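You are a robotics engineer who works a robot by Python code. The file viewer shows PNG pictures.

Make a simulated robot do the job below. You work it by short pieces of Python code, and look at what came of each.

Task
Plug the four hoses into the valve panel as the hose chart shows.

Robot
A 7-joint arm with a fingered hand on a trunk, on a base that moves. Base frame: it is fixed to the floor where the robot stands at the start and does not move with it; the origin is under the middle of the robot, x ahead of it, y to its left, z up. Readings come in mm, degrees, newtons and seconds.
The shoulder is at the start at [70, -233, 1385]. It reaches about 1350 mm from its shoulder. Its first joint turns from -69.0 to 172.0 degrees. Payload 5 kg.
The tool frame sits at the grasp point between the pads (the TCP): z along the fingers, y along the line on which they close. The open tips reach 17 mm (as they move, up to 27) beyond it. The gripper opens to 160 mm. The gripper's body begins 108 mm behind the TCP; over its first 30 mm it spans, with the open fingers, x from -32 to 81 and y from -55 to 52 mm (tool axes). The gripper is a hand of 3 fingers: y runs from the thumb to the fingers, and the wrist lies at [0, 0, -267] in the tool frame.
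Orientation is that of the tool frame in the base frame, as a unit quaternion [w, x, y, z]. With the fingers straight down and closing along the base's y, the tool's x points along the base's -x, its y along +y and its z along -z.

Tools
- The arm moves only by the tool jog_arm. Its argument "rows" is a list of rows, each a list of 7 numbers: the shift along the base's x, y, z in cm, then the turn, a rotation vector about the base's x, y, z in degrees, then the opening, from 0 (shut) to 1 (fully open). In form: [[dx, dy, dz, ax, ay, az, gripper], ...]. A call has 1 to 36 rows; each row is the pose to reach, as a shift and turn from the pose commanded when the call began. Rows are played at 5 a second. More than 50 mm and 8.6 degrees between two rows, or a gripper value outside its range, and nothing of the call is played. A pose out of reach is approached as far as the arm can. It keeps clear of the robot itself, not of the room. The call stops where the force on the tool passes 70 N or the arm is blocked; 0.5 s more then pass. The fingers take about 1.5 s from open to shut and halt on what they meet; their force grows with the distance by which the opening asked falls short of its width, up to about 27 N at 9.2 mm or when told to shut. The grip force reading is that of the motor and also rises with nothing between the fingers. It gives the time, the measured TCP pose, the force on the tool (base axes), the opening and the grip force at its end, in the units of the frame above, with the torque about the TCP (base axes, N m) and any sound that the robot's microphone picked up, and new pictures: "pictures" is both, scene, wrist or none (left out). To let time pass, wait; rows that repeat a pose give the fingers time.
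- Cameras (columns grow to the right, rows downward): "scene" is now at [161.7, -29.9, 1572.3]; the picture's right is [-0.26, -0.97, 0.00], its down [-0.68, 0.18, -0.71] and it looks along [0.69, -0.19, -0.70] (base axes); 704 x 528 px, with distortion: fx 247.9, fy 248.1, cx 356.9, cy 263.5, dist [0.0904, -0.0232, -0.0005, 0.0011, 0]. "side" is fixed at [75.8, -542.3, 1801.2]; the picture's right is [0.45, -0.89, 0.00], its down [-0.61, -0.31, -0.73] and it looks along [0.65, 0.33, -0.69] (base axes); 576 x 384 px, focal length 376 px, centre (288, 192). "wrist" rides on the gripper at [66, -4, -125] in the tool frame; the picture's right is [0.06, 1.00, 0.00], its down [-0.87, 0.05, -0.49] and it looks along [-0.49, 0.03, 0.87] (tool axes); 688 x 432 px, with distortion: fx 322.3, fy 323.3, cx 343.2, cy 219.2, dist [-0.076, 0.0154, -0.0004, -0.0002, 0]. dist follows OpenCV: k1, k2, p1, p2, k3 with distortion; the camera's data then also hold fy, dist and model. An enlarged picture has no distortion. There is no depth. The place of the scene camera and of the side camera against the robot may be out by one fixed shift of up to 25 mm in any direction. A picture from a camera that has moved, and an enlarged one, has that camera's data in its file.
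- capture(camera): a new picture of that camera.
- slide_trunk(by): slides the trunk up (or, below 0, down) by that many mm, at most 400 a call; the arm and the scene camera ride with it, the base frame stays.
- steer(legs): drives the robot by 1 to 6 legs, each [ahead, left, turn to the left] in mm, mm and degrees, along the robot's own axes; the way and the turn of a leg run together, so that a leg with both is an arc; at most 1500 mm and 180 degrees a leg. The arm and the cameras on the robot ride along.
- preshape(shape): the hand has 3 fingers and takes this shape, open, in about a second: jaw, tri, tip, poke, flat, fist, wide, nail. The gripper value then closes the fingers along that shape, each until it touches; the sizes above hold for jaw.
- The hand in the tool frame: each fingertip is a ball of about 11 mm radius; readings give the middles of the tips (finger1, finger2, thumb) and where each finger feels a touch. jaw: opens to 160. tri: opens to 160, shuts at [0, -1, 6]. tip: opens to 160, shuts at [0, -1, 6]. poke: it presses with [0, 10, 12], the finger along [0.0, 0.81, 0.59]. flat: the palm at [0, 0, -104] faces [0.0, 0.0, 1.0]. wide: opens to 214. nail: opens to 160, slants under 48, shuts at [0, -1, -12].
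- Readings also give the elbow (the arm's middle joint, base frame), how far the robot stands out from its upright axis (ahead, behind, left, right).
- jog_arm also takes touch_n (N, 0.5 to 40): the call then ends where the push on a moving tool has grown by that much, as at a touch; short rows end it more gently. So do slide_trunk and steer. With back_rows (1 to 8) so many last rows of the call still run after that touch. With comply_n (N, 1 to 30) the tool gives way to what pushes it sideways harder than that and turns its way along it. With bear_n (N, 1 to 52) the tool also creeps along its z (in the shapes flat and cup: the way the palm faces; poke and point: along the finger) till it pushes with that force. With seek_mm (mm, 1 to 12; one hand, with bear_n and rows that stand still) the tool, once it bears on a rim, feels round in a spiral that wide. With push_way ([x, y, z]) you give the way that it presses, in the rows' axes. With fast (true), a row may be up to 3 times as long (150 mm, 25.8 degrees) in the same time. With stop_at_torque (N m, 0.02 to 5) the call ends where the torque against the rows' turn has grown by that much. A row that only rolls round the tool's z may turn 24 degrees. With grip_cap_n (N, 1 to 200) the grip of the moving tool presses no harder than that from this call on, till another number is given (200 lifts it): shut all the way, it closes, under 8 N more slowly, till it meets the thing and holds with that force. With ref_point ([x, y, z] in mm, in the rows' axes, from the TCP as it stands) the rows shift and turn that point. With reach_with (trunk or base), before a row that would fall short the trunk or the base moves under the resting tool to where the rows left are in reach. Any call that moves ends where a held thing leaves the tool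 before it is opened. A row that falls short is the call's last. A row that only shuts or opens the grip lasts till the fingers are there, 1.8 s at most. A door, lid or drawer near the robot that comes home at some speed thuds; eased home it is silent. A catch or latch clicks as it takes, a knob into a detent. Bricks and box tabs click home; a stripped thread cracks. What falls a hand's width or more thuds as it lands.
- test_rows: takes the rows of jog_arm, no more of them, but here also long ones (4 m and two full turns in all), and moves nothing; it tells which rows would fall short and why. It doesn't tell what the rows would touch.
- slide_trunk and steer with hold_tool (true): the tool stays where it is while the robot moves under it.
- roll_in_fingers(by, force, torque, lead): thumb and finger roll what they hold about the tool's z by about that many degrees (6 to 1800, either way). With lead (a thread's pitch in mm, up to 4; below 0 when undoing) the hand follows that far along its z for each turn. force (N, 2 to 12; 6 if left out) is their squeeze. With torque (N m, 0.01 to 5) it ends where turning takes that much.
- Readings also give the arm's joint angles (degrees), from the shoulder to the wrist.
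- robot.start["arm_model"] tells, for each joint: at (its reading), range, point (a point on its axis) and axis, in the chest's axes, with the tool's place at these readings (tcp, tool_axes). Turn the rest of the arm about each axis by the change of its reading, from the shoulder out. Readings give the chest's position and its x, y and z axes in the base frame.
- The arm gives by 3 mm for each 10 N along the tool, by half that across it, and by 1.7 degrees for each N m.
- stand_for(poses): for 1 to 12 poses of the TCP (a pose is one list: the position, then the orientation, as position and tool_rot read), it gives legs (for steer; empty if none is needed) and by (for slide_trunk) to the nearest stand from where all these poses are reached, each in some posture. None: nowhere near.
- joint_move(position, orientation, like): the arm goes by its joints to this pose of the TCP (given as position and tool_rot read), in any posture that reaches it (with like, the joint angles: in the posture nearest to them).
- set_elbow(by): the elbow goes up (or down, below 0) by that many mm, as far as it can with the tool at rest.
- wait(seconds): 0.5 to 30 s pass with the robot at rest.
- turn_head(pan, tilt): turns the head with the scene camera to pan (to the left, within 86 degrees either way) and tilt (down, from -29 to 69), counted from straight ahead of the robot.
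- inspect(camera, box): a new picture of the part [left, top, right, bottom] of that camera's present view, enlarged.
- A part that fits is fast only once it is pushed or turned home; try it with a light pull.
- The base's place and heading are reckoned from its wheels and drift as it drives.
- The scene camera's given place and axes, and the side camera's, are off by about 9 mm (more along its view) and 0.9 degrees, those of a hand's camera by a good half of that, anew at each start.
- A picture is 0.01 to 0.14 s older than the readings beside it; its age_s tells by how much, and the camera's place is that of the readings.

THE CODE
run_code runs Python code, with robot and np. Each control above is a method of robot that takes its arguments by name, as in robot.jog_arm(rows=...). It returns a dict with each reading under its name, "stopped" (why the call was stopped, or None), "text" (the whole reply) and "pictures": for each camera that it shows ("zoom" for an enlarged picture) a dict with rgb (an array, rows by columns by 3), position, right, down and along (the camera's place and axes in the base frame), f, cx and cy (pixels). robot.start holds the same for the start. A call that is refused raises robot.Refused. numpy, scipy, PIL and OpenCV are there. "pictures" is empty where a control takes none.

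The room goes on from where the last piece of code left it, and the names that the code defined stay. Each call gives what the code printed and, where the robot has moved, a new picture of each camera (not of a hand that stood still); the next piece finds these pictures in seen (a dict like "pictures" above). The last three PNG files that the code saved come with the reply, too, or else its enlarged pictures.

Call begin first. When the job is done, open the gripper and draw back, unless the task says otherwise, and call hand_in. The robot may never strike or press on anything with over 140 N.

Request:
begin()

```text
The code runs in /workdir/runs/start0.
time: 0.0
position: [663.8, 201.4, 1444.6]
tool_rot: [0.0, -0.001, 1.0, 0.0]
force: [0.0, -0.2, 0.7]
wrist_torque: [0.01, 0.0, 0.01]
grip_width: 159.7
grasp_force: 0.1
shape: jaw
fingertips: [[14.8, 89.9, 7.3], [-15.1, 90.1, 6.5], [0.7, -92.1, 4.6]]
joint angles: [136.0, -0.2, -102.7, 83.7, -83.7, 46.8, 81.3]
elbow: [467.3, -195.9, 1784.5]
trunk travel left (down, up): [-775.0, 165.0]
robot x, y, heading: [1.4, 3.1, -0.1]
stands out: [723.0, 280.0, 303.0, 307.0]
chest position: [7.1, -0.5, 1385.0]
chest axes: [[1.0, 0.0, -0.0042], [0.0, 1.0, 0.001], [0.0042, -0.001, 1.0]]
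head pan, tilt: [-15.1, 44.4]
at 0 s; pictures: scene, wrist, side
```

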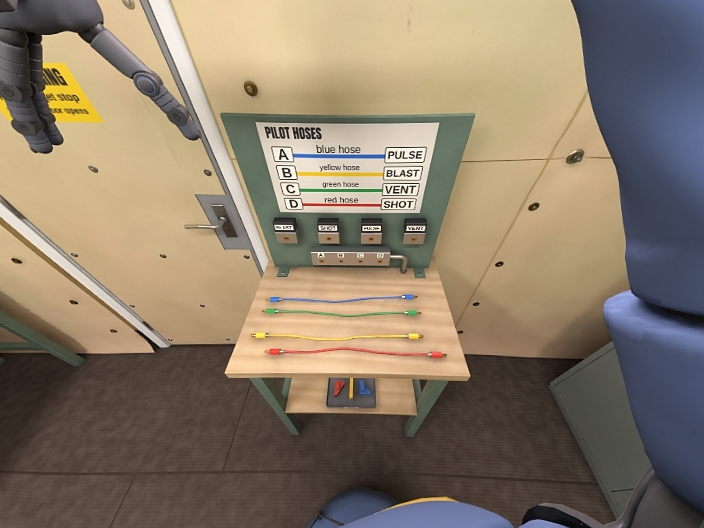

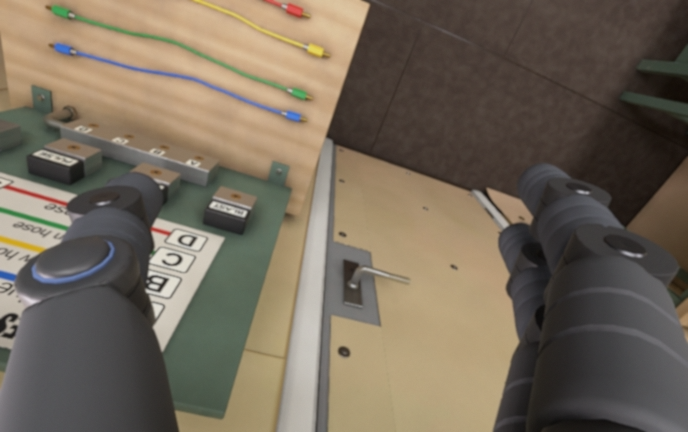

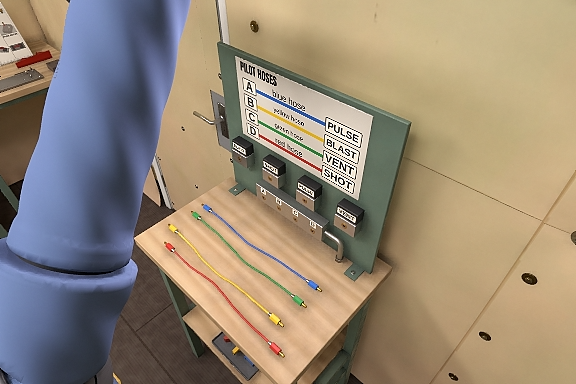

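```python
import json
print({k:v for k,v in robot.start.items() if k not in('pictures','text')})
for k,p in robot.start['pictures'].items():
    print(k,{a:b for a,b in p.items() if a!='rgb'})
from PIL import Image
def save(p,name):
    Image.fromarray(p['rgb']).save(name)
r=robot.inspect(camera='scene',box=[250,190,450,290]); save(r['pictures']['zoom'],'a.png'); print({a:b for a,b in r['pictures']['zoom'].items() if a!='rgb'}, r['pictures']['zoom']['rgb'].shape)
r=robot.inspect(camera='scene',box=[230,270,470,390]); save(r['pictures']['zoom'],'b.png')
r=robot.inspect(camera='side',box=[220,120,380,280]); save(r['pictures']['zoom'],'c.png')
```

```text
{'stopped': None, 'time': 0.0, 'position': [663.8, 201.4, 1444.6], 'tool_rot': [0.0, -0.001, 1.0, 0.0], 'force': [0.0, -0.2, 0.7], 'wrist_torque': [0.01, 0.0, 0.01], 'grip_width': 159.7, 'grasp_force': 0.1, 'shape': 'jaw', 'fingertips': [[14.8, 89.9, 7.3], [-15.1, 90.1, 6.5], [0.7, -92.1, 4.6]], 'joint angles': [136.0, -0.2, -102.7, 83.7, -83.7, 46.8, 81.3], 'elbow': [467.3, -195.9, 1784.5], 'trunk travel left (down, up)': [-775.0, 165.0], 'robot x, y, heading': [1.4, 3.1, -0.1], 'stands out': [723.0, 280.0, 303.0, 307.0], 'chest position': [7.1, -0.5, 1385.0], 'chest axes': [[1.0, 0.0, -0.0042], [0.0, 1.0, 0.001], [0.0042, -0.001, 1.0]], 'head pan, tilt': [-15.1, 44.4], 'arm_model': {'at': [135.97, -0.16, -102.66, 83.73, -83.66, 46.83, 81.27], 'range': [[-66.0, 170.0], [-23.0, 147.0], [-147.0, 147.0], [2.0, 144.0], [-84.0, 84.0], [-115.0, 115.0], [-172.0, 172.0]], 'point': [[64.2, -143.9, 1.0], [64.2, -231.8, 1.0], [180.8, -231.2, 122.7], [458.7, -193.1, 400.6], [582.0, 214.5, 396.6], [650.4, 204.0, 332.6], [650.8, 204.0, 277.6]], 'axis': [[0.0, -1.0, 0.001], [0.7219, -0.0007, -0.692], [0.692, 0.0035, 0.7219], [-0.7048,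 0.2199, 0.6745], [0.6708, -0.1031, 0.7345], [0.1517, 0.9884, 0.0002], [0.0075, -0.001, -1.0]], 'slides': [False, False, False, False, False, False, False], 'tcp': [652.4, 203.8, 65.9], 'tool_axes': [[-1.0, -0.0001, -0.0075], [-0.0001, 1.0, -0.001], [0.0075, -0.001, -1.0]]}}
scene {'position': array([ 161.7,  -29.9, 1572.3]), 'right': array([-2.606e-01, -9.654e-01,  1.000e-04]), 'down': array([-0.6781,  0.1829, -0.7119]), 'along': array([ 0.6873, -0.1856, -0.7023]), 'f': 247.9, 'cx': 356.9, 'cy': 263.5, 'fy': 248.1, 'dist': array([ 0.0904, -0.0232, -0.0005,  0.0011,  0.    ]), 'model': 'radial', 'age_s': 0.085}
wrist {'position': array([ 598.8,  197.3, 1569.9]), 'right': array([-6.270e-02,  9.981e-01,  9.000e-04]), 'down': array([0.8705, 0.0542, 0.4892]), 'along': array([ 0.4882,  0.0314, -0.8721]), 'f': 322.3, 'cx': 343.2, 'cy': 219.2, 'fy': 323.3, 'dist': array([-0.076 ,  0.0154, -0.0004, -0.0002,  0.    ]), 'model': 'radial', 'age_s': 0.085}
side {'position': array([  75.8, -542.3, 1801.2]), 'right': array([ 0.4496, -0.8932,  0.    ]), 'down': array([-0.6148, -0.3095, -0.7255]), 'along': array([ 0.648 ,  0.3262, -0.6883]), 'f': 375.7, 'cx': 288.0, 'cy': 192.0, 'age_s': 0.105}
{'position': array([ 161.7,  -29.9, 1572.3]), 'right': array([-2.606e-01, -9.654e-01,  1.000e-04]), 'down': array([-0.6781,  0.1829, -0.7119]), 'along': array([ 0.6873, -0.1856, -0.7023]), 'f': 885.3, 'cx': 376.0, 'cy': 345.0, 'age_s': 0.085} (525, 704, 3)
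at 0 s; pictures: a.png, b.png, c.png
```

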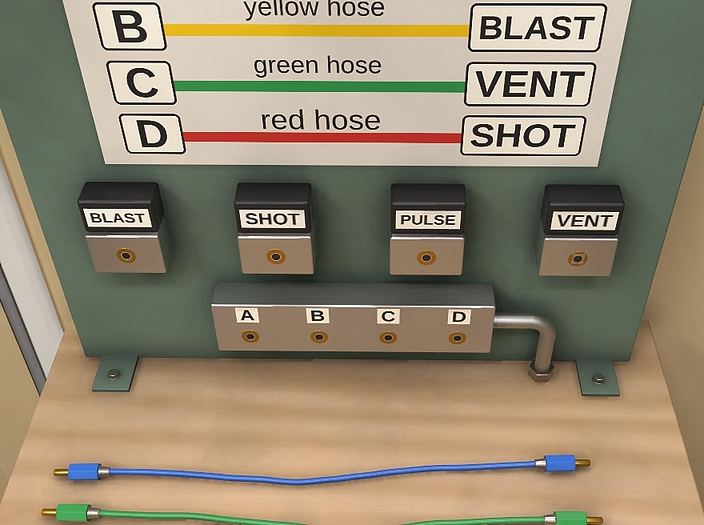

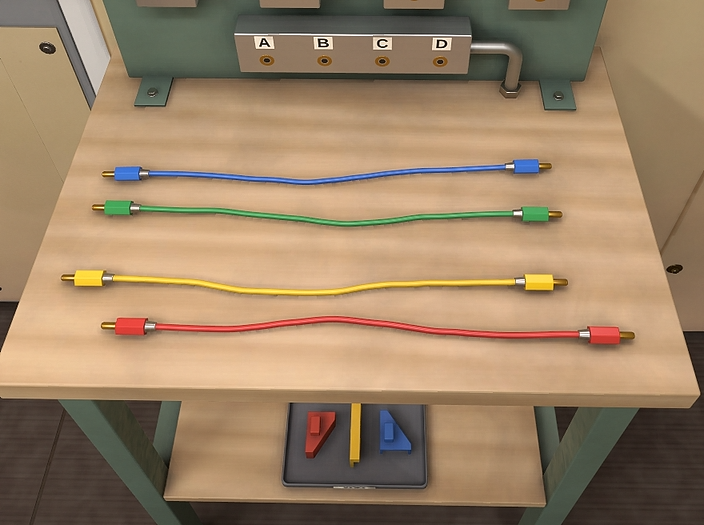

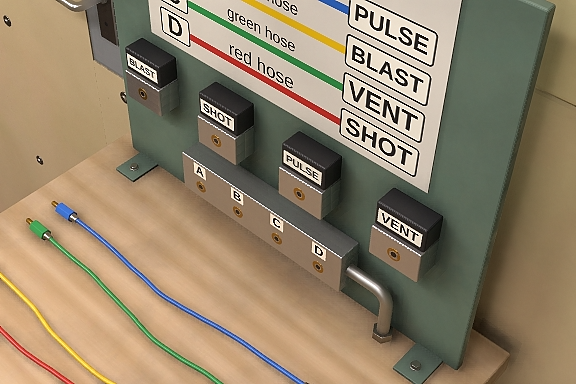

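```python
import cv2
from scipy.spatial.transform import Rotation as Rot
np.set_printoptions(precision=2,suppress=True,linewidth=150)
def Kd(p):
    K=np.array([[p['f'],0,p['cx']],[0,p.get('fy',p['f']),p['cy']],[0,0,1.]])
    d=np.array(p.get('dist',np.zeros(5)),float)
    return K,d
def ray(p,uv):
    K,d=Kd(p)
    n=cv2.undistortPointsIter(np.array([[uv]],float),K,d,None,None,(cv2.TERM_CRITERIA_COUNT|cv2.TERM_CRITERIA_EPS,50,1e-9))[0,0]
    v=n[0]*np.array(p['right'])+n[1]*np.array(p['down'])+np.array(p['along'])
    return np.array(p['position'],float),v/np.linalg.norm(v)
def proj(p,X):
    K,d=Kd(p)
    X=np.atleast_2d(np.array(X,float))-np.array(p['position'])
    M=np.array([p['right'],p['down'],p['along']])
    c=X@M.T
    uv,_=cv2.projectPoints(c,np.zeros(3),np.zeros(3),K,d)
    return uv[:,0].squeeze()
def tri(rays):
    A=np.zeros((3,3));b=np.zeros(3)
    for o,v in rays:
        P=np.eye(3)-np.outer(v,v);A+=P;b+=P@o
    X=np.linalg.solve(A,b)
    return X,[round(float(np.linalg.norm(np.cross(X-o,v))),1) for o,v in rays]
def hit(r,n,c):
    o,v=r;n=np.array(n,float);t=(c-n@o)/(n@v);return o+t*v
za=robot.inspect(camera='scene',box=[250,190,450,290])['pictures']['zoom']
zb=robot.inspect(camera='scene',box=[230,270,470,390])['pictures']['zoom']
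zc=robot.inspect(camera='side',box=[220,120,380,280])['pictures']['zoom']
zd=robot.inspect(camera='side',box=[140,190,340,370])['pictures']['zoom']
save(zd,'d.png')
pa={'BLAST':(126,256),'SHOT':(276,257),'PULSE':(426,258),'VENT':(577,259),'A':(250,337),'B':(319,337),'C':(388,338),'D':(457,338)}
pc={'BLAST':(143,95),'SHOT':(217,141),'PULSE':(300,194),'VENT':(394,254),'A':(202,187),'B':(238,212),'C':(277,239),'D':(318,266)}
P0={}
for k in pa:
    P0[k],e=tri([ray(za,pa[k]),ray(zc,pc[k])]);print(k,P0[k],e)
```

```text
BLAST [ 859.15   27.62 1040.43] [1.0, 1.0]
SHOT [ 817.28 -109.18 1043.98] [0.3, 0.3]
PULSE [ 775.46 -244.33 1046.9 ] [0.3, 0.3]
VENT [ 733.35 -378.09 1050.51] [0.2, 0.2]
A [828.97 -75.41 936.81] [0.1, 0.1]
B [ 805.78 -143.4   941.  ] [0.2, 0.2]
C [ 784.93 -210.99  941.92] [0.2, 0.2]
D [ 763.87 -277.76  945.27] [0.1, 0.1]
at 0 s; pictures: d.png
```

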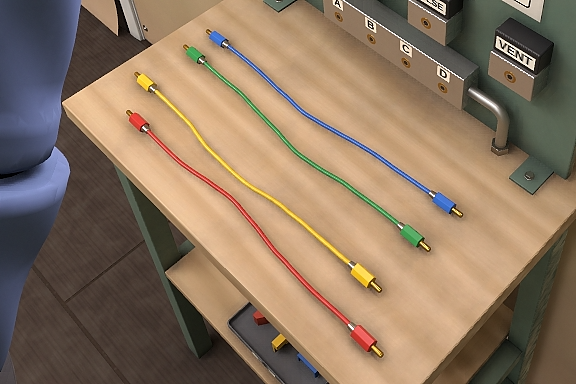

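```python
pb={'bL':(128,173),'gL':(119,208),'yL':(89,278),'rL':(131,326),'bR':(526,166),'gR':(535,214),'yR':(539,282),'rR':(604,335),
 'bLt':(103,174),'gLt':(93,208),'yLt':(62,278),'rLt':(102,326),'bRt':(551,166),'gRt':(562,214),'yRt':(568,282),'rRt':(634,336),'corner':(0,386),'screwL':(152,92),'screwR':(558,97)}
pd={'bL':(216,38),'gL':(194,54),'yL':(145,82),'rL':(137,120),'bR':(445,203),'gR':(413,236),'yR':(364,276),'rR':(364,338),
 'bLt':(207,30),'gLt':(184,45),'yLt':(136,72),'rLt':(127,110),'bRt':(462,215),'gRt':(429,250),'yRt':(380,291),'rRt':(382,356),'corner':(62,103),'screwR':(531,176)}
Q0={}
for k in pd:
    Q0[k],e=tri([ray(zb,pb[k]),ray(zd,pd[k])]);print(k,Q0[k],e)
for k in ['bL','gL','yL','rL','bR','gR','yR','rR']:
    print(k,Q0[k+'t']-Q0[k])
z=robot.inspect(camera='scene',box=[250,325,290,360])['pictures']['zoom'];save(z,'a.png')
z=robot.inspect(camera='side',box=[255,280,330,365])['pictures']['zoom'];save(z,'b.png')
z=robot.inspect(camera='side',box=[290,190,370,250])['pictures']['zoom'];save(z,'c.png')
```

```text
bL [745.54 106.74 880.91] [1.3, 1.3]
gL [702.86 119.25 876.81] [2.4, 2.4]
yL [623.26 152.11 874.65] [2.6, 2.6]
rL [555.57 110.54 880.95] [3.7, 3.7]
bR [ 631.91 -342.9   883.05] [0.3, 0.3]
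gR [ 568.81 -326.06  882.4 ] [0.9, 0.9]
yR [ 491.81 -296.    882.5 ] [1.5, 1.5]
rR [ 422.75 -332.59  884.57] [2.0, 2.0]
bLt [760.63 137.32 870.94] [1.7, 1.7]
gLt [714.69 148.8  871.86] [2.6, 2.6]
yLt [635.15 181.11 869.51] [3.6, 3.6]
rLt [566.18 139.41 875.72] [3.9, 3.9]
bRt [ 623.85 -370.38  884.64] [0.8, 0.8]
gRt [ 558.66 -353.17  885.89] [0.6, 0.6]
yRt [ 482.14 -323.2   885.96] [1.2, 1.2]
rRt [ 414.24 -360.41  883.91] [1.8, 1.8]
corner [530.01 231.03 878.97] [5.4, 5.4]
screwR [ 726.94 -429.41  878.23] [0.1, 0.1]
bL [15.09 30.58 -9.97]
gL [11.83 29.55 -4.95]
yL [11.89 28.99 -5.14]
rL [10.62 28.87 -5.23]
bR [ -8.06 -27.48   1.59]
gR [-10.15 -27.11   3.5 ]
yR [ -9.67 -27.2    3.46]
rR [ -8.51 -27.82  -0.66]
at 0 s; pictures: a.png, b.png, c.png
```

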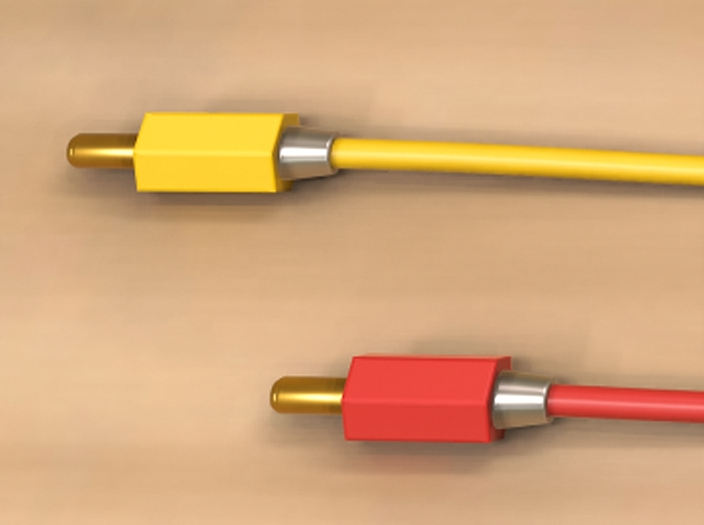

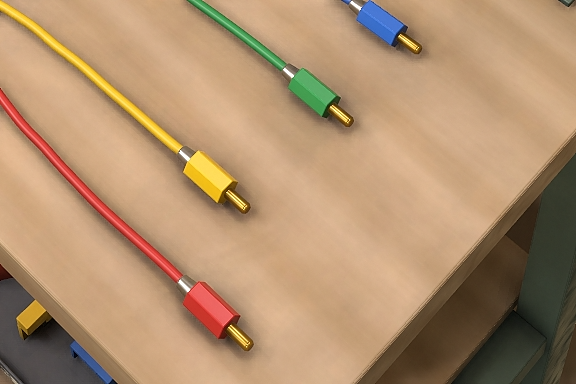

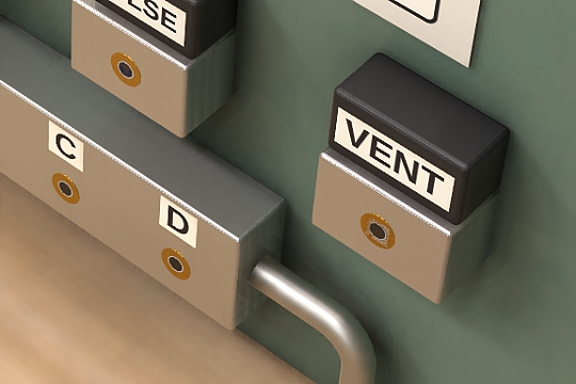

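```python
def brief(r):
    print({k:r.get(k) for k in ['stopped','time','position','tool_rot','force','wrist_torque','grip_width','grasp_force','fingertips','joint angles']})
for s in ['tip','tri','nail']:
    r=robot.preshape(shape=s);print(s,r['fingertips'])
    for g in [0.25,0.1]:
        r=robot.jog_arm(rows=[[0,0,0,0,0,0,g]]*2,pictures='both');print(g,r['grip_width'],r['fingertips'])
    z=robot.inspect(camera='scene',box=[0,0,240,180])['pictures']['zoom'];save(z,s+'.png')
print(r['text'])
```

```text
tip [[14.8, 89.9, 7.3], [-15.1, 90.1, 6.5], [0.7, -92.1, 4.6]]
0.25 40.3 [[15.0, 29.8, 5.0], [-15.3, 29.5, 5.5], [0.1, -32.5, 5.4]]
0.1 15.0 [[14.8, 17.1, 6.0], [-14.7, 17.6, 6.2], [-0.4, -16.8, 4.2]]
tri [[14.1, 86.9, 6.8], [-15.3, 87.2, 6.9], [-0.2, -89.0, 5.6]]
0.25 38.0 [[14.3, 25.7, 5.2], [-15.6, 26.1, 5.4], [0.4, -28.9, 2.6]]
0.1 16.0 [[15.2, 18.5, 6.0], [-14.7, 18.0, 5.3], [0.1, -18.5, 5.5]]
nail [[15.1, 88.6, 6.3], [-15.4, 88.6, 6.7], [0.8, -89.4, 6.4]]
0.25 39.7 [[15.0, 30.1, -11.3], [-15.8, 30.5, -12.4], [-0.1, -31.3, -13.3]]
0.1 14.9 [[14.8, 17.3, -12.7], [-15.6, 17.7, -12.4], [-0.3, -19.0, -13.8]]
time: 16.1
position: [662.4, 201.3, 1446.7]
tool_rot: [-0.001, -0.001, 1.0, 0.0]
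force: [-0.4, -0.3, -0.1]
mean force: [0.05, 0.18, 0.14]
wrist_torque: [0.0, -0.05, 0.02]
grip_width: 14.9
grasp_force: 0.1
shape: nail
fingertips: [[14.8, 17.3, -12.7], [-15.6, 17.7, -12.4], [-0.3, -19.0, -13.8]]
joint angles: [136.0, -0.2, -102.5, 83.7, -83.7, 46.9, 81.4]
elbow: [467.3, -193.9, 1779.7]
joints allow a turn about the tool's z of: [90.0, -300.0]
trunk travel left (down, up): [-775.0, 165.0]
robot x, y, heading: [1.4, 3.1, -0.1]
stands out: [722.0, 280.0, 284.0, 307.0]
chest position: [7.1, -0.5, 1385.0]
chest axes: [[1.0, 0.0, -0.0042], [0.0, 1.0, 0.001], [0.0042, -0.001, 1.0]]
head pan, tilt: [-15.1, 44.4]
at 16 s; pictures: scene, wrist, side, tip.png, tri.png, nail.png
```

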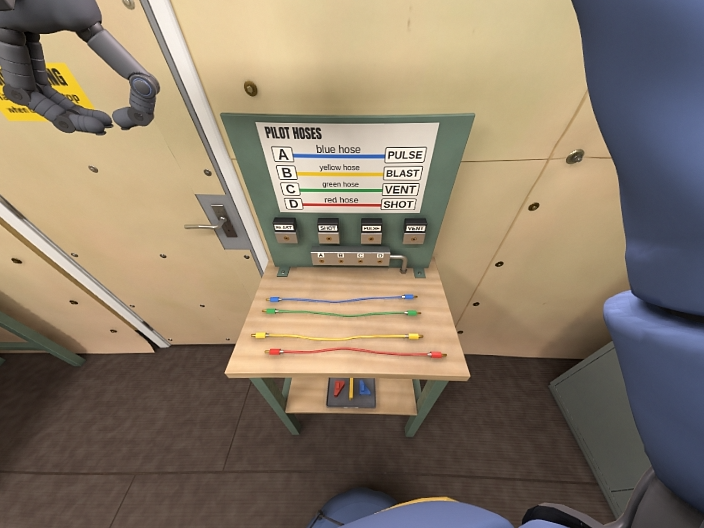

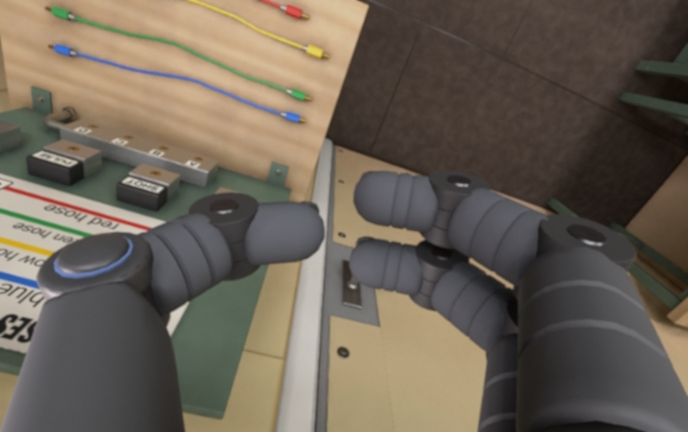

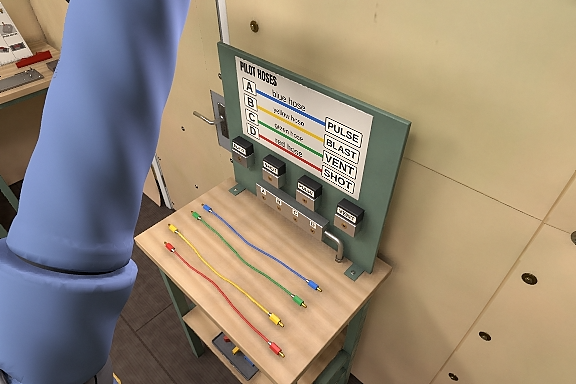

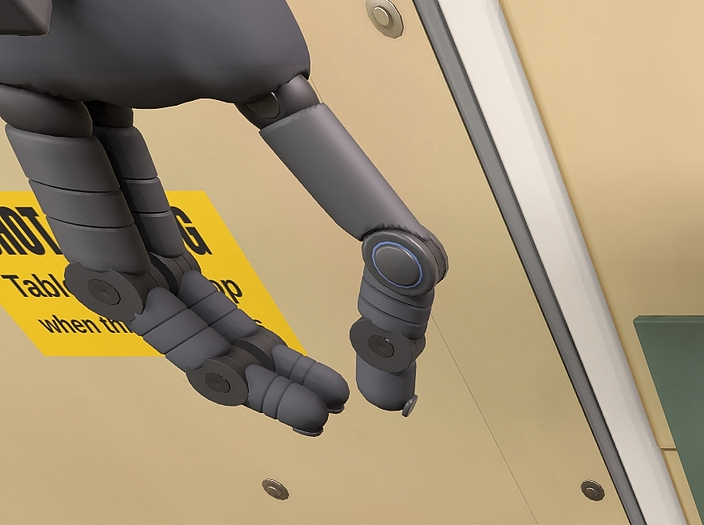

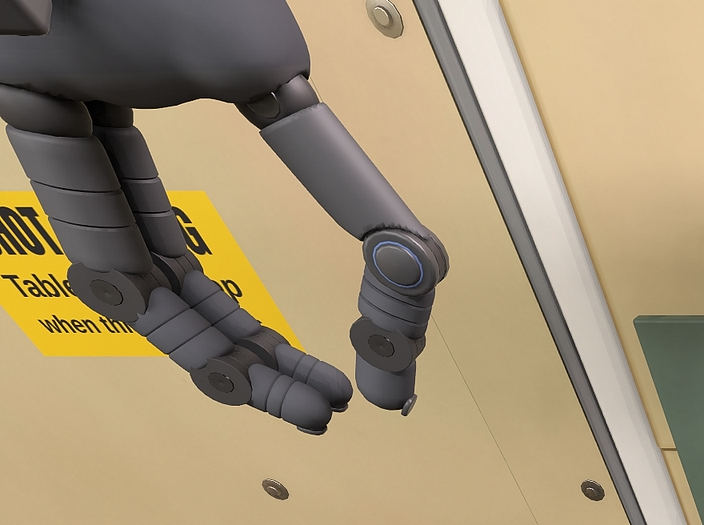

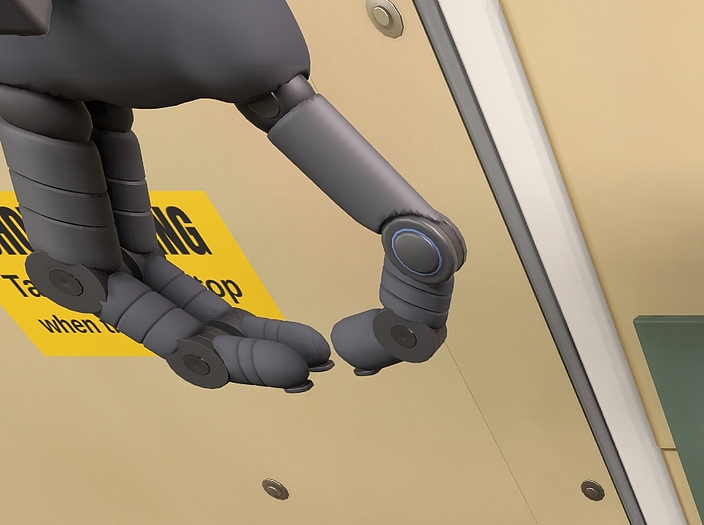

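```python
th=np.radians(-17.2)
N=np.array([np.cos(th),np.sin(th),0]);S=np.array([-np.sin(th),np.cos(th),0]);Z=np.array([0,0,1.])
def W(n,s,z): return n*N+s*S+z*Z
def PN(X): return np.array([X@N,X@S,X[2]])
def q2R(q): return Rot.from_quat([q[1],q[2],q[3],q[0]])
def R2q(R):
    q=R.as_quat();return [float(q[3]),float(q[0]),float(q[1]),float(q[2])]
def ori(yaw=0,tilt=0,roll=0):
    # plug forward = -x tool ; yaw rel. to the panel normal; tilt>0 leans the wrist back (away from plug tip)
    R0=Rot.from_matrix(np.array([[-1,0,0],[0,1,0],[0,0,-1.]]).T)
    return Rot.from_euler('z',th+np.radians(yaw))*Rot.from_euler('x',np.radians(roll))*Rot.from_euler('y',-np.radians(tilt))*R0
last=r; G=[0.1]
def upd(r):
    global last
    last=r;return r
def pose(): return np.array(last['position'],float),q2R(last['tool_rot'])
def mkrows(p,R,g,step=35,astep=6.5,p0=None,R0=None):
    if p0 is None: p0,R0=pose()
    d=np.array(p)-p0; rv=(R*R0.inv()).as_rotvec(degrees=True)
    n=int(max(1,np.ceil(np.linalg.norm(d)/step),np.ceil(np.linalg.norm(rv)/astep)))
    return [[*(d*k/n/10),*(rv*k/n),g] for k in range(1,n+1)]
def fl(rows): return [[float(x) for x in r] for r in rows]
def goto(p,R=None,g=None,step=35,astep=6.5,pics=None,**kw):
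    if R is None: R=pose()[1]
    if g is not None: G[0]=g
    while True:
        rows=mkrows(p,R,G[0],step,astep)
        part=rows[:36]
        a=dict(kw)
        if pics and len(rows)<=36: a['pictures']=pics
        r=upd(robot.jog_arm(rows=fl(part),**a))
        if r['stopped']: print('STOP',r['stopped']);break
        if len(rows)<=36: break
    return r
def st(r=None):
    r=r or last
    p=np.array(r['position']);R=q2R(r['tool_rot'])
    f=np.array(r.get('mean force',r['force']))
    print('t',r['time'],'nsz',PN(p),'F(nsz)',PN(f),'T',r['wrist_torque'],'w',r['grip_width'],'gf',r['grasp_force'],'q',r['joint angles'],'elb',r['elbow'],r['stopped'])
for k in P0: print(k,PN(P0[k]))
for k in Q0: print(k,PN(Q0[k]))
poses=[]
for k in ['BLAST','VENT','A','D']:
    poses.append([*map(float,P0[k]-25*N),*R2q(ori(0,8))])
for k,y in [('bL',90),('rL',90),('bR',-90),('rR',-90)]:
    poses.append([*map(float,Q0[k]),*R2q(ori(y,0))])
print(robot.stand_for(poses=poses)['text'])
for ps in poses:
    p0,R0=pose()
    rv=(q2R(ps[3:])*R0.inv()).as_rotvec(degrees=True)
    print(np.array(ps[:3]),robot.test_rows(rows=fl([[*((np.array(ps[:3])-p0)/10),*rv,0.3]]))['text'])
```

```text
BLAST [ 812.56  280.44 1040.43]
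SHOT [ 813.01  137.38 1043.98]
PULSE [ 813.03   -4.09 1046.9 ]
VENT [ 812.36 -144.32 1050.51]
A [814.19 173.09 936.81]
B [812.15 101.29 941.  ]
C [812.22  30.56 941.92]
D [811.85 -39.46 945.27]
bL [680.63 322.43 880.91]
gL [636.16 321.76 876.81]
yL [550.4  329.61 874.65]
rL [498.04 269.88 880.95]
bR [ 705.05 -140.71  883.05]
gR [ 639.79 -143.27  882.4 ]
yR [ 557.35 -137.33  882.5 ]
rR [ 502.19 -192.71  884.57]
bLt [686.01 356.1  870.94]
gLt [638.72 353.48 871.86]
yLt [553.19 360.83 869.51]
rLt [499.64 300.6  875.72]
bRt [ 705.47 -169.34  884.64]
gRt [ 638.11 -172.17  885.89]
yRt [ 556.15 -166.17  885.96]
rRt [ 502.29 -221.79  883.91]
corner [437.99 377.43 878.97]
screwR [ 821.41 -195.24  878.23]
legs: []
by: 100.0
[ 835.27   35.02 1040.43] every row is in reach
fingertips at the last pose, as now bent (base frame): [[825.0, 57.0, 1049.0], [853.0, 48.0, 1053.0], [828.0, 18.0, 1053.0]]
[ 709.47 -370.7  1050.51] every row is in reach
fingertips at the last pose, as now bent (base frame): [[699.0, -349.0, 1059.0], [728.0, -357.0, 1063.0], [703.0, -387.0, 1063.0]]
[805.09 -68.02 936.81] every row is in reach
fingertips at the last pose, as now bent (base frame): [[795.0, -46.0, 946.0], [823.0, -55.0, 950.0], [798.0, -85.0, 950.0]]
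[ 739.99 -270.37  945.27] every row is in reach
fingertips at the last pose, as now bent (base frame): [[730.0, -248.0, 954.0], [758.0, -257.0, 958.0], [733.0, -287.0, 958.0]]
[745.54 106.74 880.91] every row is in reach
fingertips at the last pose, as now bent (base frame): [[725.0, 98.0, 892.0], [734.0, 127.0, 892.0], [764.0, 102.0, 894.0]]
[555.57 110.54 880.95] every row is in reach
fingertips at the last pose, as now bent (base frame): [[535.0, 102.0, 892.0], [544.0, 131.0, 892.0], [574.0, 106.0, 894.0]]
[ 631.91 -342.9   883.05] every row is in reach
fingertips at the last pose, as now bent (base frame): [[653.0, -333.0, 894.0], [644.0, -361.0, 894.0], [614.0, -336.0, 896.0]]
[ 422.75 -332.59  884.57] would fall short: row 1 (row 1: joint 5, 7 at its end (1 is at the shoulder); short by 226.0 mm and 30.0 degrees; the last pose is in reach with the trunk moved by 100.0 mm; with reach_with the robot looks for a place from which the rows are in reach)
fingertips at the last pose, as now bent (base frame): [[444.0, -322.0, 896.0], [435.0, -351.0, 896.0], [405.0, -326.0, 898.0]]
at 16 s; pictures: scene, wrist, side
```

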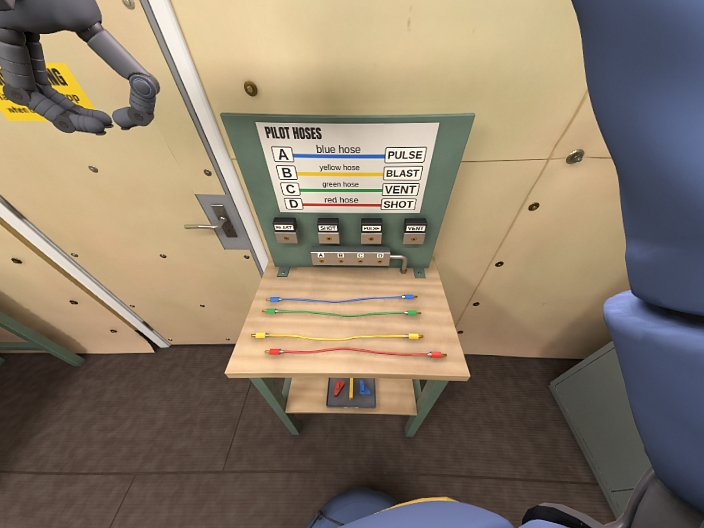

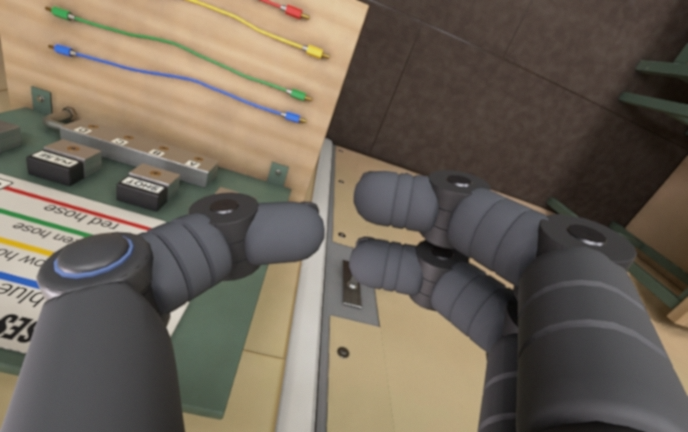

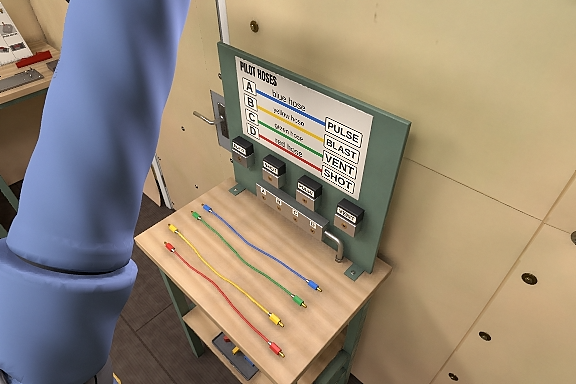

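```python
upd(robot.preshape(shape='jaw'));G[0]=1.0
upd(robot.slide_trunk(by=100));st()
r=goto(W(600,150,1150),ori(0,10),g=0.6,pics='both');st()
```

```text
t 18.9 nsz [ 572.81  389.61 1545.3 ] F(nsz) [0.04 0.22 0.5 ] T [0.01, 0.0, 0.01] w 159.4 gf 0.1 q [136.1, -0.2, -102.5, 83.7, -83.7, 47.0, 81.4] elb [467.0, -197.0, 1885.2] None
t 22.2 nsz [ 600.17  149.04 1149.4 ] F(nsz) [-0.54 -0.27 -0.2 ] T [0.02, -0.03, -0.01] w 96.3 gf 0.1 q [118.3, 18.2, -120.9, 126.2, -62.8, 1.2, 120.0] elb [558.2, -378.9, 1723.8] None
at 22 s; pictures: scene, wrist, side
```

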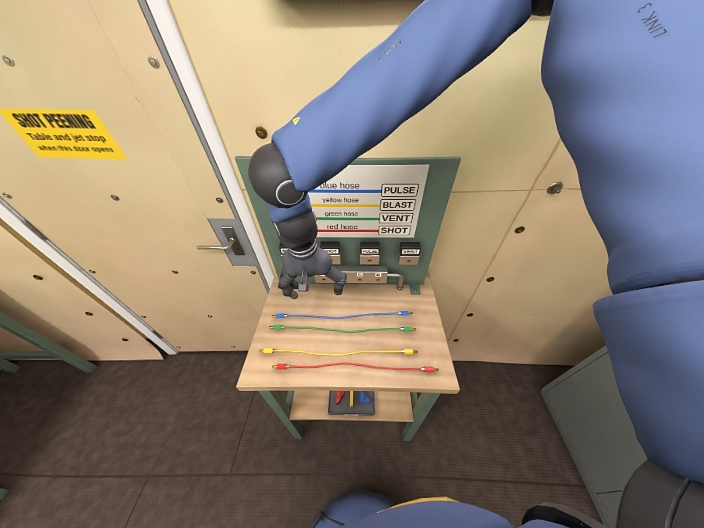

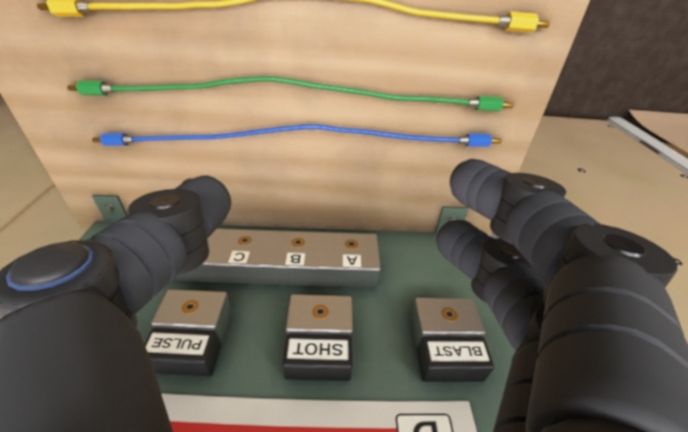

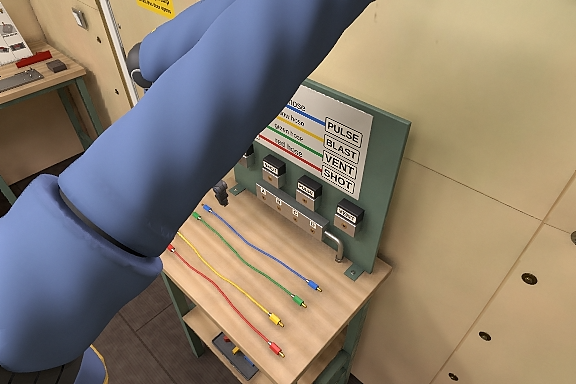

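```python
SZ={'wrist':(688,432),'scene':(704,528),'side':(576,384)}
def cap(cam='wrist'):
    r=robot.capture(camera=cam);return r['pictures'][cam]
def zoom_at(cam,uv,half=50):
    w,h=SZ[cam];hy=half*h/w
    u=min(max(uv[0],half),w-half);v=min(max(uv[1],hy),h-hy)
    return robot.inspect(camera=cam,box=[int(u-half),int(v-hy),int(u+half),int(v+hy)])['pictures']['zoom']
def montage(ims,name,cols=2,scale=1.0):
    ims=[cv2.resize(i,None,fx=scale,fy=scale,interpolation=cv2.INTER_AREA if scale<1 else cv2.INTER_CUBIC) if scale!=1 else i for i in ims]
    h=max(i.shape[0] for i in ims);w=max(i.shape[1] for i in ims)
    rows=(len(ims)+cols-1)//cols
    M=np.zeros((rows*h,cols*w,3),np.uint8)
    for k,i in enumerate(ims): M[(k//cols)*h:(k//cols)*h+i.shape[0],(k%cols)*w:(k%cols)*w+i.shape[1]]=i
    Image.fromarray(M).save(name)
pw=cap()
ims=[]
for k in ['BLAST','SHOT','A','B']:
    uv=proj(pw,P0[k]);z=zoom_at('wrist',uv,50);ims.append(z['rgb']);print(k,uv,proj(z,P0[k]),z['f'],z['cx'],z['cy'],z['along'],pw['along'])
montage(ims,'a.png')
print(robot.capture(camera='wrist').keys())
```

```text
BLAST [446.24 304.47] [340.07 216.  ] 2133.0 -351.1 -354.3 [ 0.61 -0.16 -0.77] [ 0.61 -0.16 -0.77]
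SHOT [321.01 302.29] [345.3  219.47] 2173.9 495.8 -342.4 [ 0.61 -0.16 -0.77] [ 0.61 -0.16 -0.77]
A [351.84 239.17] [349.05 220.44] 2209.8 289.8 83.9 [ 0.61 -0.16 -0.77] [ 0.61 -0.16 -0.77]
B [299.08 237.41] [346.49 218.22] 2200.2 648.2 94.1 [ 0.61 -0.16 -0.77] [ 0.61 -0.16 -0.77]
dict_keys(['stopped', 'text', 'taken', 'pictures'])
at 22 s; pictures: a.png
```

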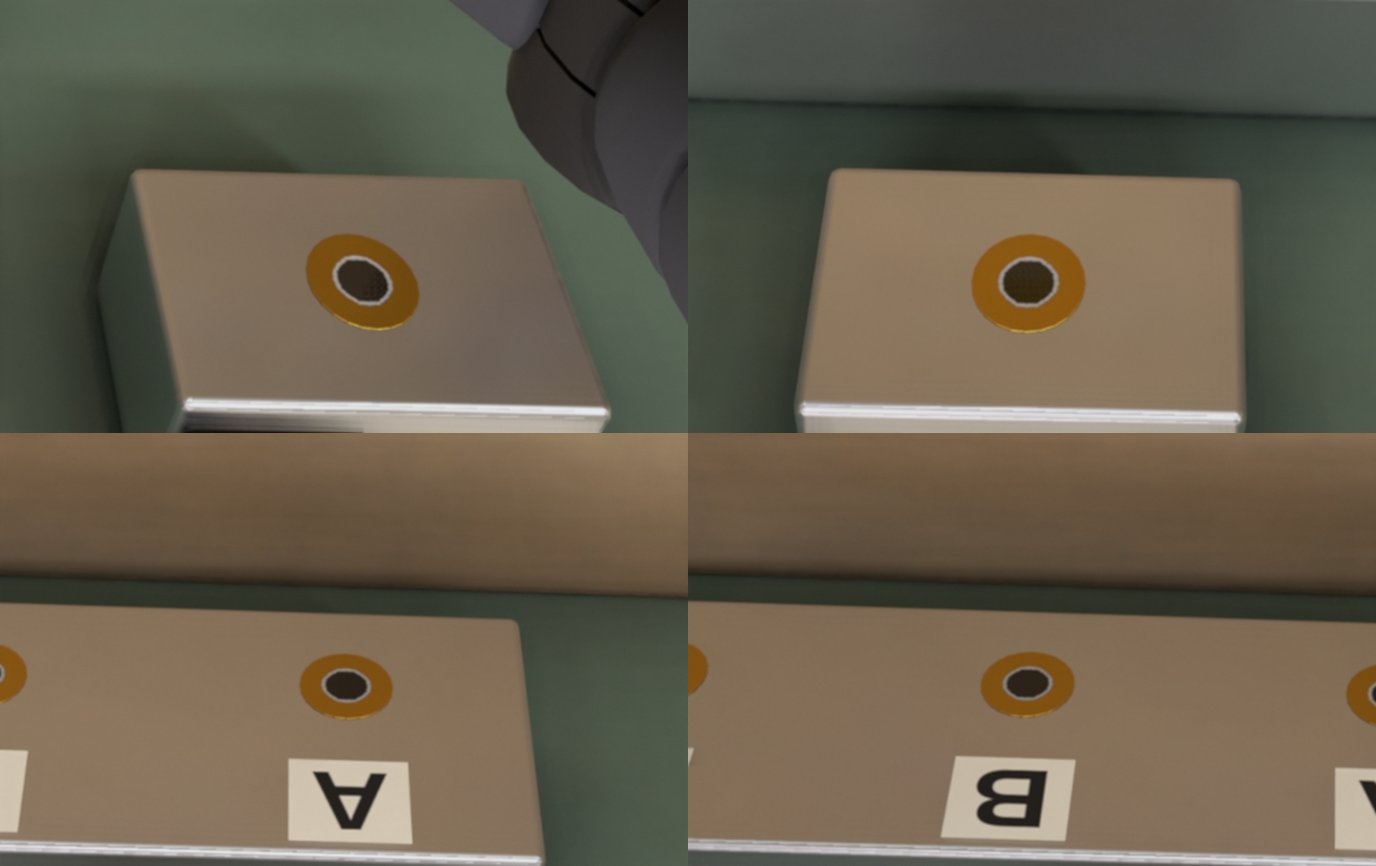

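```python
def ring(z,near):
    hsv=cv2.cvtColor(z['rgb'],cv2.COLOR_RGB2HSV)
    m=((hsv[...,0]>10)&(hsv[...,0]<28)&(hsv[...,1]>165)&(hsv[...,2]>45)).astype(np.uint8)
    m=cv2.morphologyEx(m,cv2.MORPH_OPEN,np.ones((2,2),np.uint8))
    cs,h=cv2.findContours(m,cv2.RETR_CCOMP,cv2.CHAIN_APPROX_NONE)
    best=None
    for i,c in enumerate(cs):
        if h[0][i][3]!=-1 or h[0][i][2]==-1 or len(c)<40: continue
        e=cv2.fitEllipse(c);a=np.pi*e[1][0]*e[1][1]/4
        if abs(cv2.contourArea(c)/a-1)>0.03: continue
        x,y,w,hh=cv2.boundingRect(c)
        if x<=1 or y<=1 or x+w>=m.shape[1]-1 or y+hh>=m.shape[0]-1: continue
        d=np.linalg.norm(np.array(e[0])-near)
        if d<160 and (best is None or d<best[0]): best=(d,e)
    return None if best is None else best[1]
OBS=[];VIEWS=[]
def collect(keys=None,Pg=None):
    Pg=Pg or P0
    pw=cap();p,R=pose();n=[]
    VIEWS.append(dict(p=p,R=R,cam={a:b for a,b in pw.items() if a!='rgb'},q=last['joint angles']))
    for k in (keys or Pg):
        if (Pg[k]-pw['position'])@pw['along']<30: continue
        uv=proj(pw,Pg[k])
        if not(15<uv[0]<673 and 15<uv[1]<410): continue
        z=zoom_at('wrist',uv,55);e=ring(z,proj(z,Pg[k]))
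        if e is None: continue
        # opening by 2x2 shifts by +0.5 px ; pixel centre convention +0.5
        OBS.append(dict(v=len(VIEWS)-1,k=k,xy=np.array([(e[0][0]-z['cx'])/z['f'],(e[0][1]-z['cy'])/z['f']]),e=e,f=z['f']));n.append(k)
    print('seen',n)
goto(pose()[0],g=1.0);collect()
for (n_,s_,z_,yaw,tilt) in [(660,150,1060,0,10),(660,60,1020,0,25),(660,-40,1060,0,10),(640,-40,1100,30,15),(640,-80,1020,45,10),(640,60,1100,0,0),(640,170,1080,-30,15),(650,230,1020,-45,10),(670,230,1060,0,10)]:
    r=goto(W(n_,s_,z_),ori(yaw,tilt));upd(robot.wait(seconds=0.5));st();print('elbow nsz',PN(np.array(last['elbow'])));collect()
```

```text
seen ['BLAST', 'SHOT', 'PULSE', 'A', 'B', 'C', 'D']
t 25.5 nsz [ 660.62  149.22 1059.8 ] F(nsz) [ 0.34 -0.14  0.03] T [0.0, 0.01, 0.0] w 158.9 gf 0.0 q [110.9, 18.4, -126.3, 117.5, -59.2, -4.5, 111.2] elb [583.3, -384.5, 1657.5] None
elbow nsz [ 670.91 -194.82 1657.5 ]
seen ['BLAST', 'SHOT', 'A', 'B', 'C']
t 27.1 nsz [ 661.09   62.48 1019.9 ] F(nsz) [0.3  0.02 0.17] T [0.02, 0.0, 0.01] w 158.9 gf 0.0 q [104.6, 23.5, -127.9, 127.9, -68.4, -30.2, 118.9] elb [585.4, -431.1, 1597.0] None
elbow nsz [ 686.7  -238.71 1597.  ]
seen ['SHOT', 'PULSE', 'A', 'B', 'C', 'D']
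t 29.6 nsz [ 658.28  -42.75 1059.6 ] F(nsz) [ 0.   -0.01 -0.14] T [0.01, 0.02, 0.01] w 158.9 gf 0.1 q [108.1, 43.0, -123.7, 129.5, -67.1, -13.2, 99.4] elb [485.8, -592.5, 1598.5] None
elbow nsz [ 639.28 -422.35 1598.5 ]
seen ['PULSE', 'VENT', 'B', 'C', 'D']
t 32.2 nsz [ 640.95  -38.17 1101.4 ] F(nsz) [-0.08 -0.09 -0.25] T [0.0, 0.0, -0.01] w 158.9 gf 0.0 q [110.9, 48.4, -122.1, 135.6, -64.1, -15.9, 69.6] elb [446.0, -633.5, 1612.3] None
elbow nsz [ 613.39 -473.28 1612.3 ]
seen ['BLAST', 'SHOT', 'PULSE', 'A', 'B', 'C', 'D']
t 34.6 nsz [ 641.41  -80.22 1021.5 ] F(nsz) [-0.22 -0.11 -0.29] T [0.01, 0.01, 0.02] w 158.9 gf 0.0 q [102.3, 53.8, -122.9, 130.2, -60.4, -16.1, 43.3] elb [425.5, -670.2, 1543.4] None
elbow nsz [ 604.65 -514.4  1543.4 ]
seen ['A', 'B', 'C', 'D']
t 37.2 nsz [ 638.93   60.02 1098.5 ] F(nsz) [-0.05 -0.48 -0.34] T [-0.01, -0.02, -0.03] w 158.9 gf 0.0 q [105.3, 34.5, -113.6, 121.9, -70.9, 3.0, 102.5] elb [540.1, -523.1, 1598.8] None
elbow nsz [ 670.63 -339.99 1598.8 ]
seen ['SHOT', 'PULSE', 'A', 'B', 'C', 'D']
t 40.0 nsz [ 638.54  171.18 1079.1 ] F(nsz) [-0.29  0.33 -0.32] T [-0.02, -0.01, -0.01] w 158.9 gf 0.1 q [108.0, 12.3, -119.8, 115.7, -72.6, -3.0, 146.9] elb [604.1, -322.4, 1644.3] None
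elbow nsz [ 672.42 -129.34 1644.3 ]
seen ['SHOT', 'PULSE', 'VENT', 'A', 'B', 'C', 'D']
t 42.2 nsz [ 650.23  229.12 1020.8 ] F(nsz) [-0.18 -0.03 -0.24] T [-0.01, 0.01, -0.01] w 158.9 gf 0.1 q [101.2, 9.1, -118.8, 104.3, -70.6, -0.2, 155.5] elb [621.9, -290.2, 1583.8] None
elbow nsz [ 679.9   -93.32 1583.8 ]
seen ['A', 'B', 'C', 'D']
t 44.6 nsz [ 671.21  228.29 1059.7 ] F(nsz) [0.1  0.18 0.33] T [0.02, -0.01, 0.01] w 158.9 gf 0.1 q [107.0, 12.6, -121.2, 109.2, -62.9, -2.3, 111.2] elb [606.4, -325.3, 1629.8] None
elbow nsz [ 675.47 -131.43 1629.8 ]
seen ['BLAST', 'SHOT', 'A', 'B']
at 45 s; pictures: scene, wrist, side, 142_zoom.png, 143_zoom.png, 144_zoom.png
```

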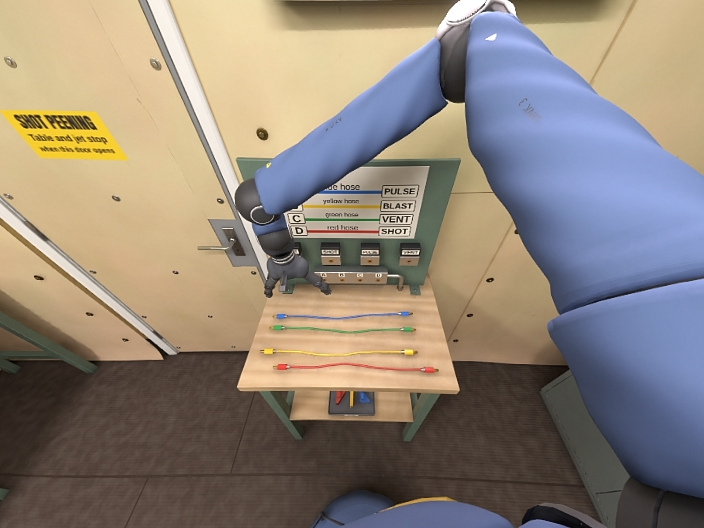

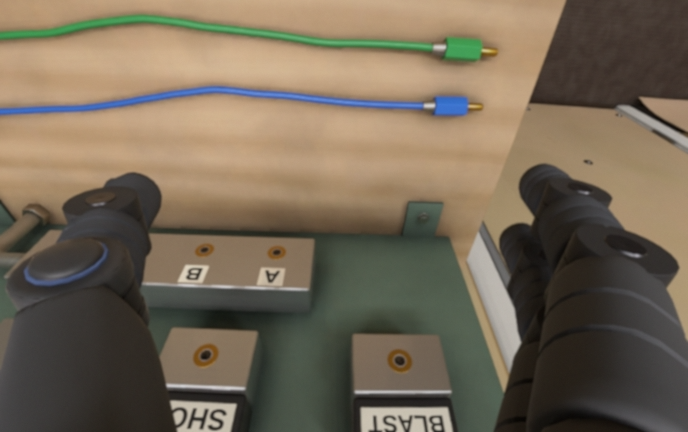

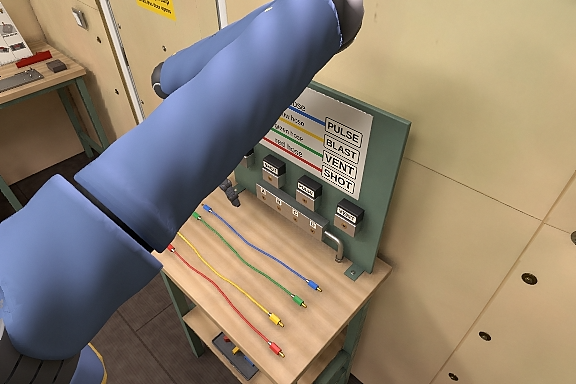

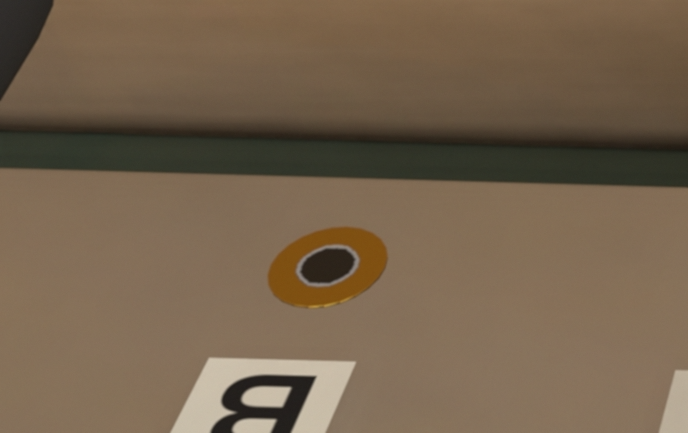

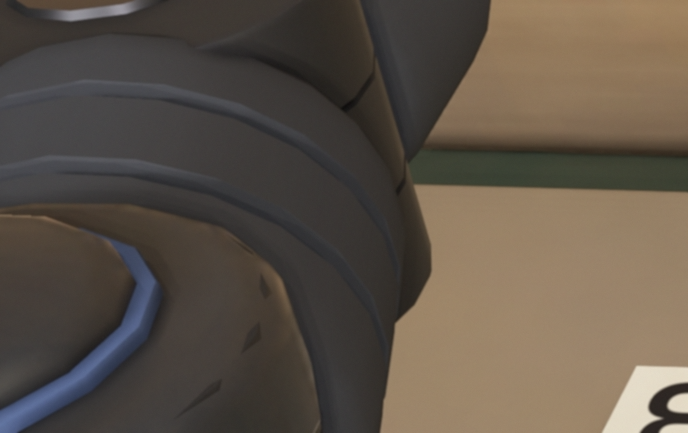

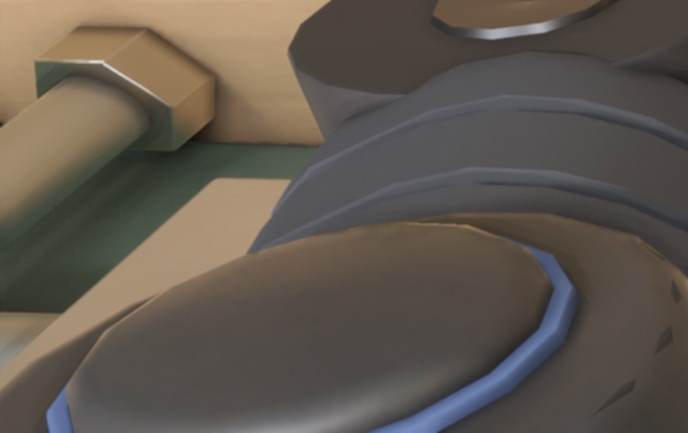

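```python
from scipy.optimize import least_squares
keys=list(P0)
def camM(c): return np.array([c['right'],c['down'],c['along']])
def fit(withf=False):
    def res(x):
        dr=Rot.from_rotvec(x[:3]).as_matrix();dt=x[3:6];X=x[7:].reshape(-1,3)
        out=[]
        for o in OBS:
            c=VIEWS[o['v']]['cam'];M=camM(c)
            pc=dr@(M@(X[keys.index(o['k'])]-c['position'])-dt)
            out+=list((pc[:2]/pc[2]*(1+x[6]*withf)-o['xy'])*pc[2])
        out+=list(x[3:6]/30)+[x[6]*10]
        return np.array(out)
    x0=np.r_[np.zeros(7),np.array([P0[k] for k in keys]).ravel()]
    s=least_squares(res,x0,x_scale=np.r_[[.01]*3,[1]*3,.01,[1]*24]);return s
for wf in (True,False):
    s=fit(wf);print('rms',np.sqrt(np.mean(s.fun**2)),np.degrees(s.x[:3]),s.x[3:6],s.x[6]*100)
    for k,X in zip(keys,s.x[7:].reshape(-1,3)): print(k,PN(X))
for v in range(len(VIEWS)):
    idx=[i for i,o in enumerate(OBS) if o['v']==v];rr=s.fun[:2*len(OBS)].reshape(-1,2)[idx]
    c=VIEWS[v]
    print(v,rr.mean(0),rr.std(0),c['R'].inv().apply(c['cam']['position']-c['p']))
r=upd(robot.turn_head(pan=-20,tilt=5));save(r['pictures']['scene'],'a.png');up=r['pictures']['scene']
r=upd(robot.turn_head(pan=-15,tilt=48))
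```

```text
rms 0.47129841151562585 [ 0.03 -0.2  -0.61] [ 1.72  2.24 -2.03] 0.624204318287978
BLAST [ 807.53  279.65 1060.95]
SHOT [ 809.34  139.68 1060.64]
PULSE [ 811.5    -0.29 1060.39]
VENT [ 815.27 -141.15 1059.41]
A [809.04 174.88 954.82]
B [809.92 104.77 954.87]
C [810.78  34.65 954.89]
D [812.15 -35.4  954.52]
rms 0.47508537725158007 [-0.05 -0.24 -0.61] [ 1.5   2.72 -0.28] 1.1147160573592327e-19
BLAST [ 807.19  279.42 1061.17]
SHOT [ 809.43  139.64 1060.59]
PULSE [ 811.55   -0.33 1060.37]
VENT [ 815.   -140.91 1059.54]
A [808.93 174.88 954.98]
B [809.87 104.74 954.97]
C [810.75  34.58 954.98]
D [812.07 -35.48 954.66]
0 [ 0.42 -0.27] [0.1  0.15] [  65.41   -2.77 -125.64]
1 [0.79 0.11] [0.02 0.12] [  65.52   -3.09 -125.05]
2 [-0.17  0.58] [0.34 0.1 ] [  66.92   -5.6  -125.96]
3 [-0.08 -0.32] [0.14 0.09] [  66.26   -4.19 -125.79]
4 [-0.6  -0.58] [0.17 0.32] [  66.82   -3.39 -125.91]
5 [0.37 0.24] [0.06 0.31] [  67.51   -3.45 -124.39]
6 [0.44 0.74] [0.31 0.15] [  68.08   -3.41 -124.27]
7 [-0.47  0.03] [0.25 0.23] [  66.34   -3.11 -125.33]
8 [ 0.02 -0.09] [0.09 0.27] [  66.75   -2.9  -125.1 ]
9 [-0.54 -0.43] [0.18 0.11] [  66.72   -1.96 -125.16]
at 48 s; pictures: scene, wrist, side, a.png
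```

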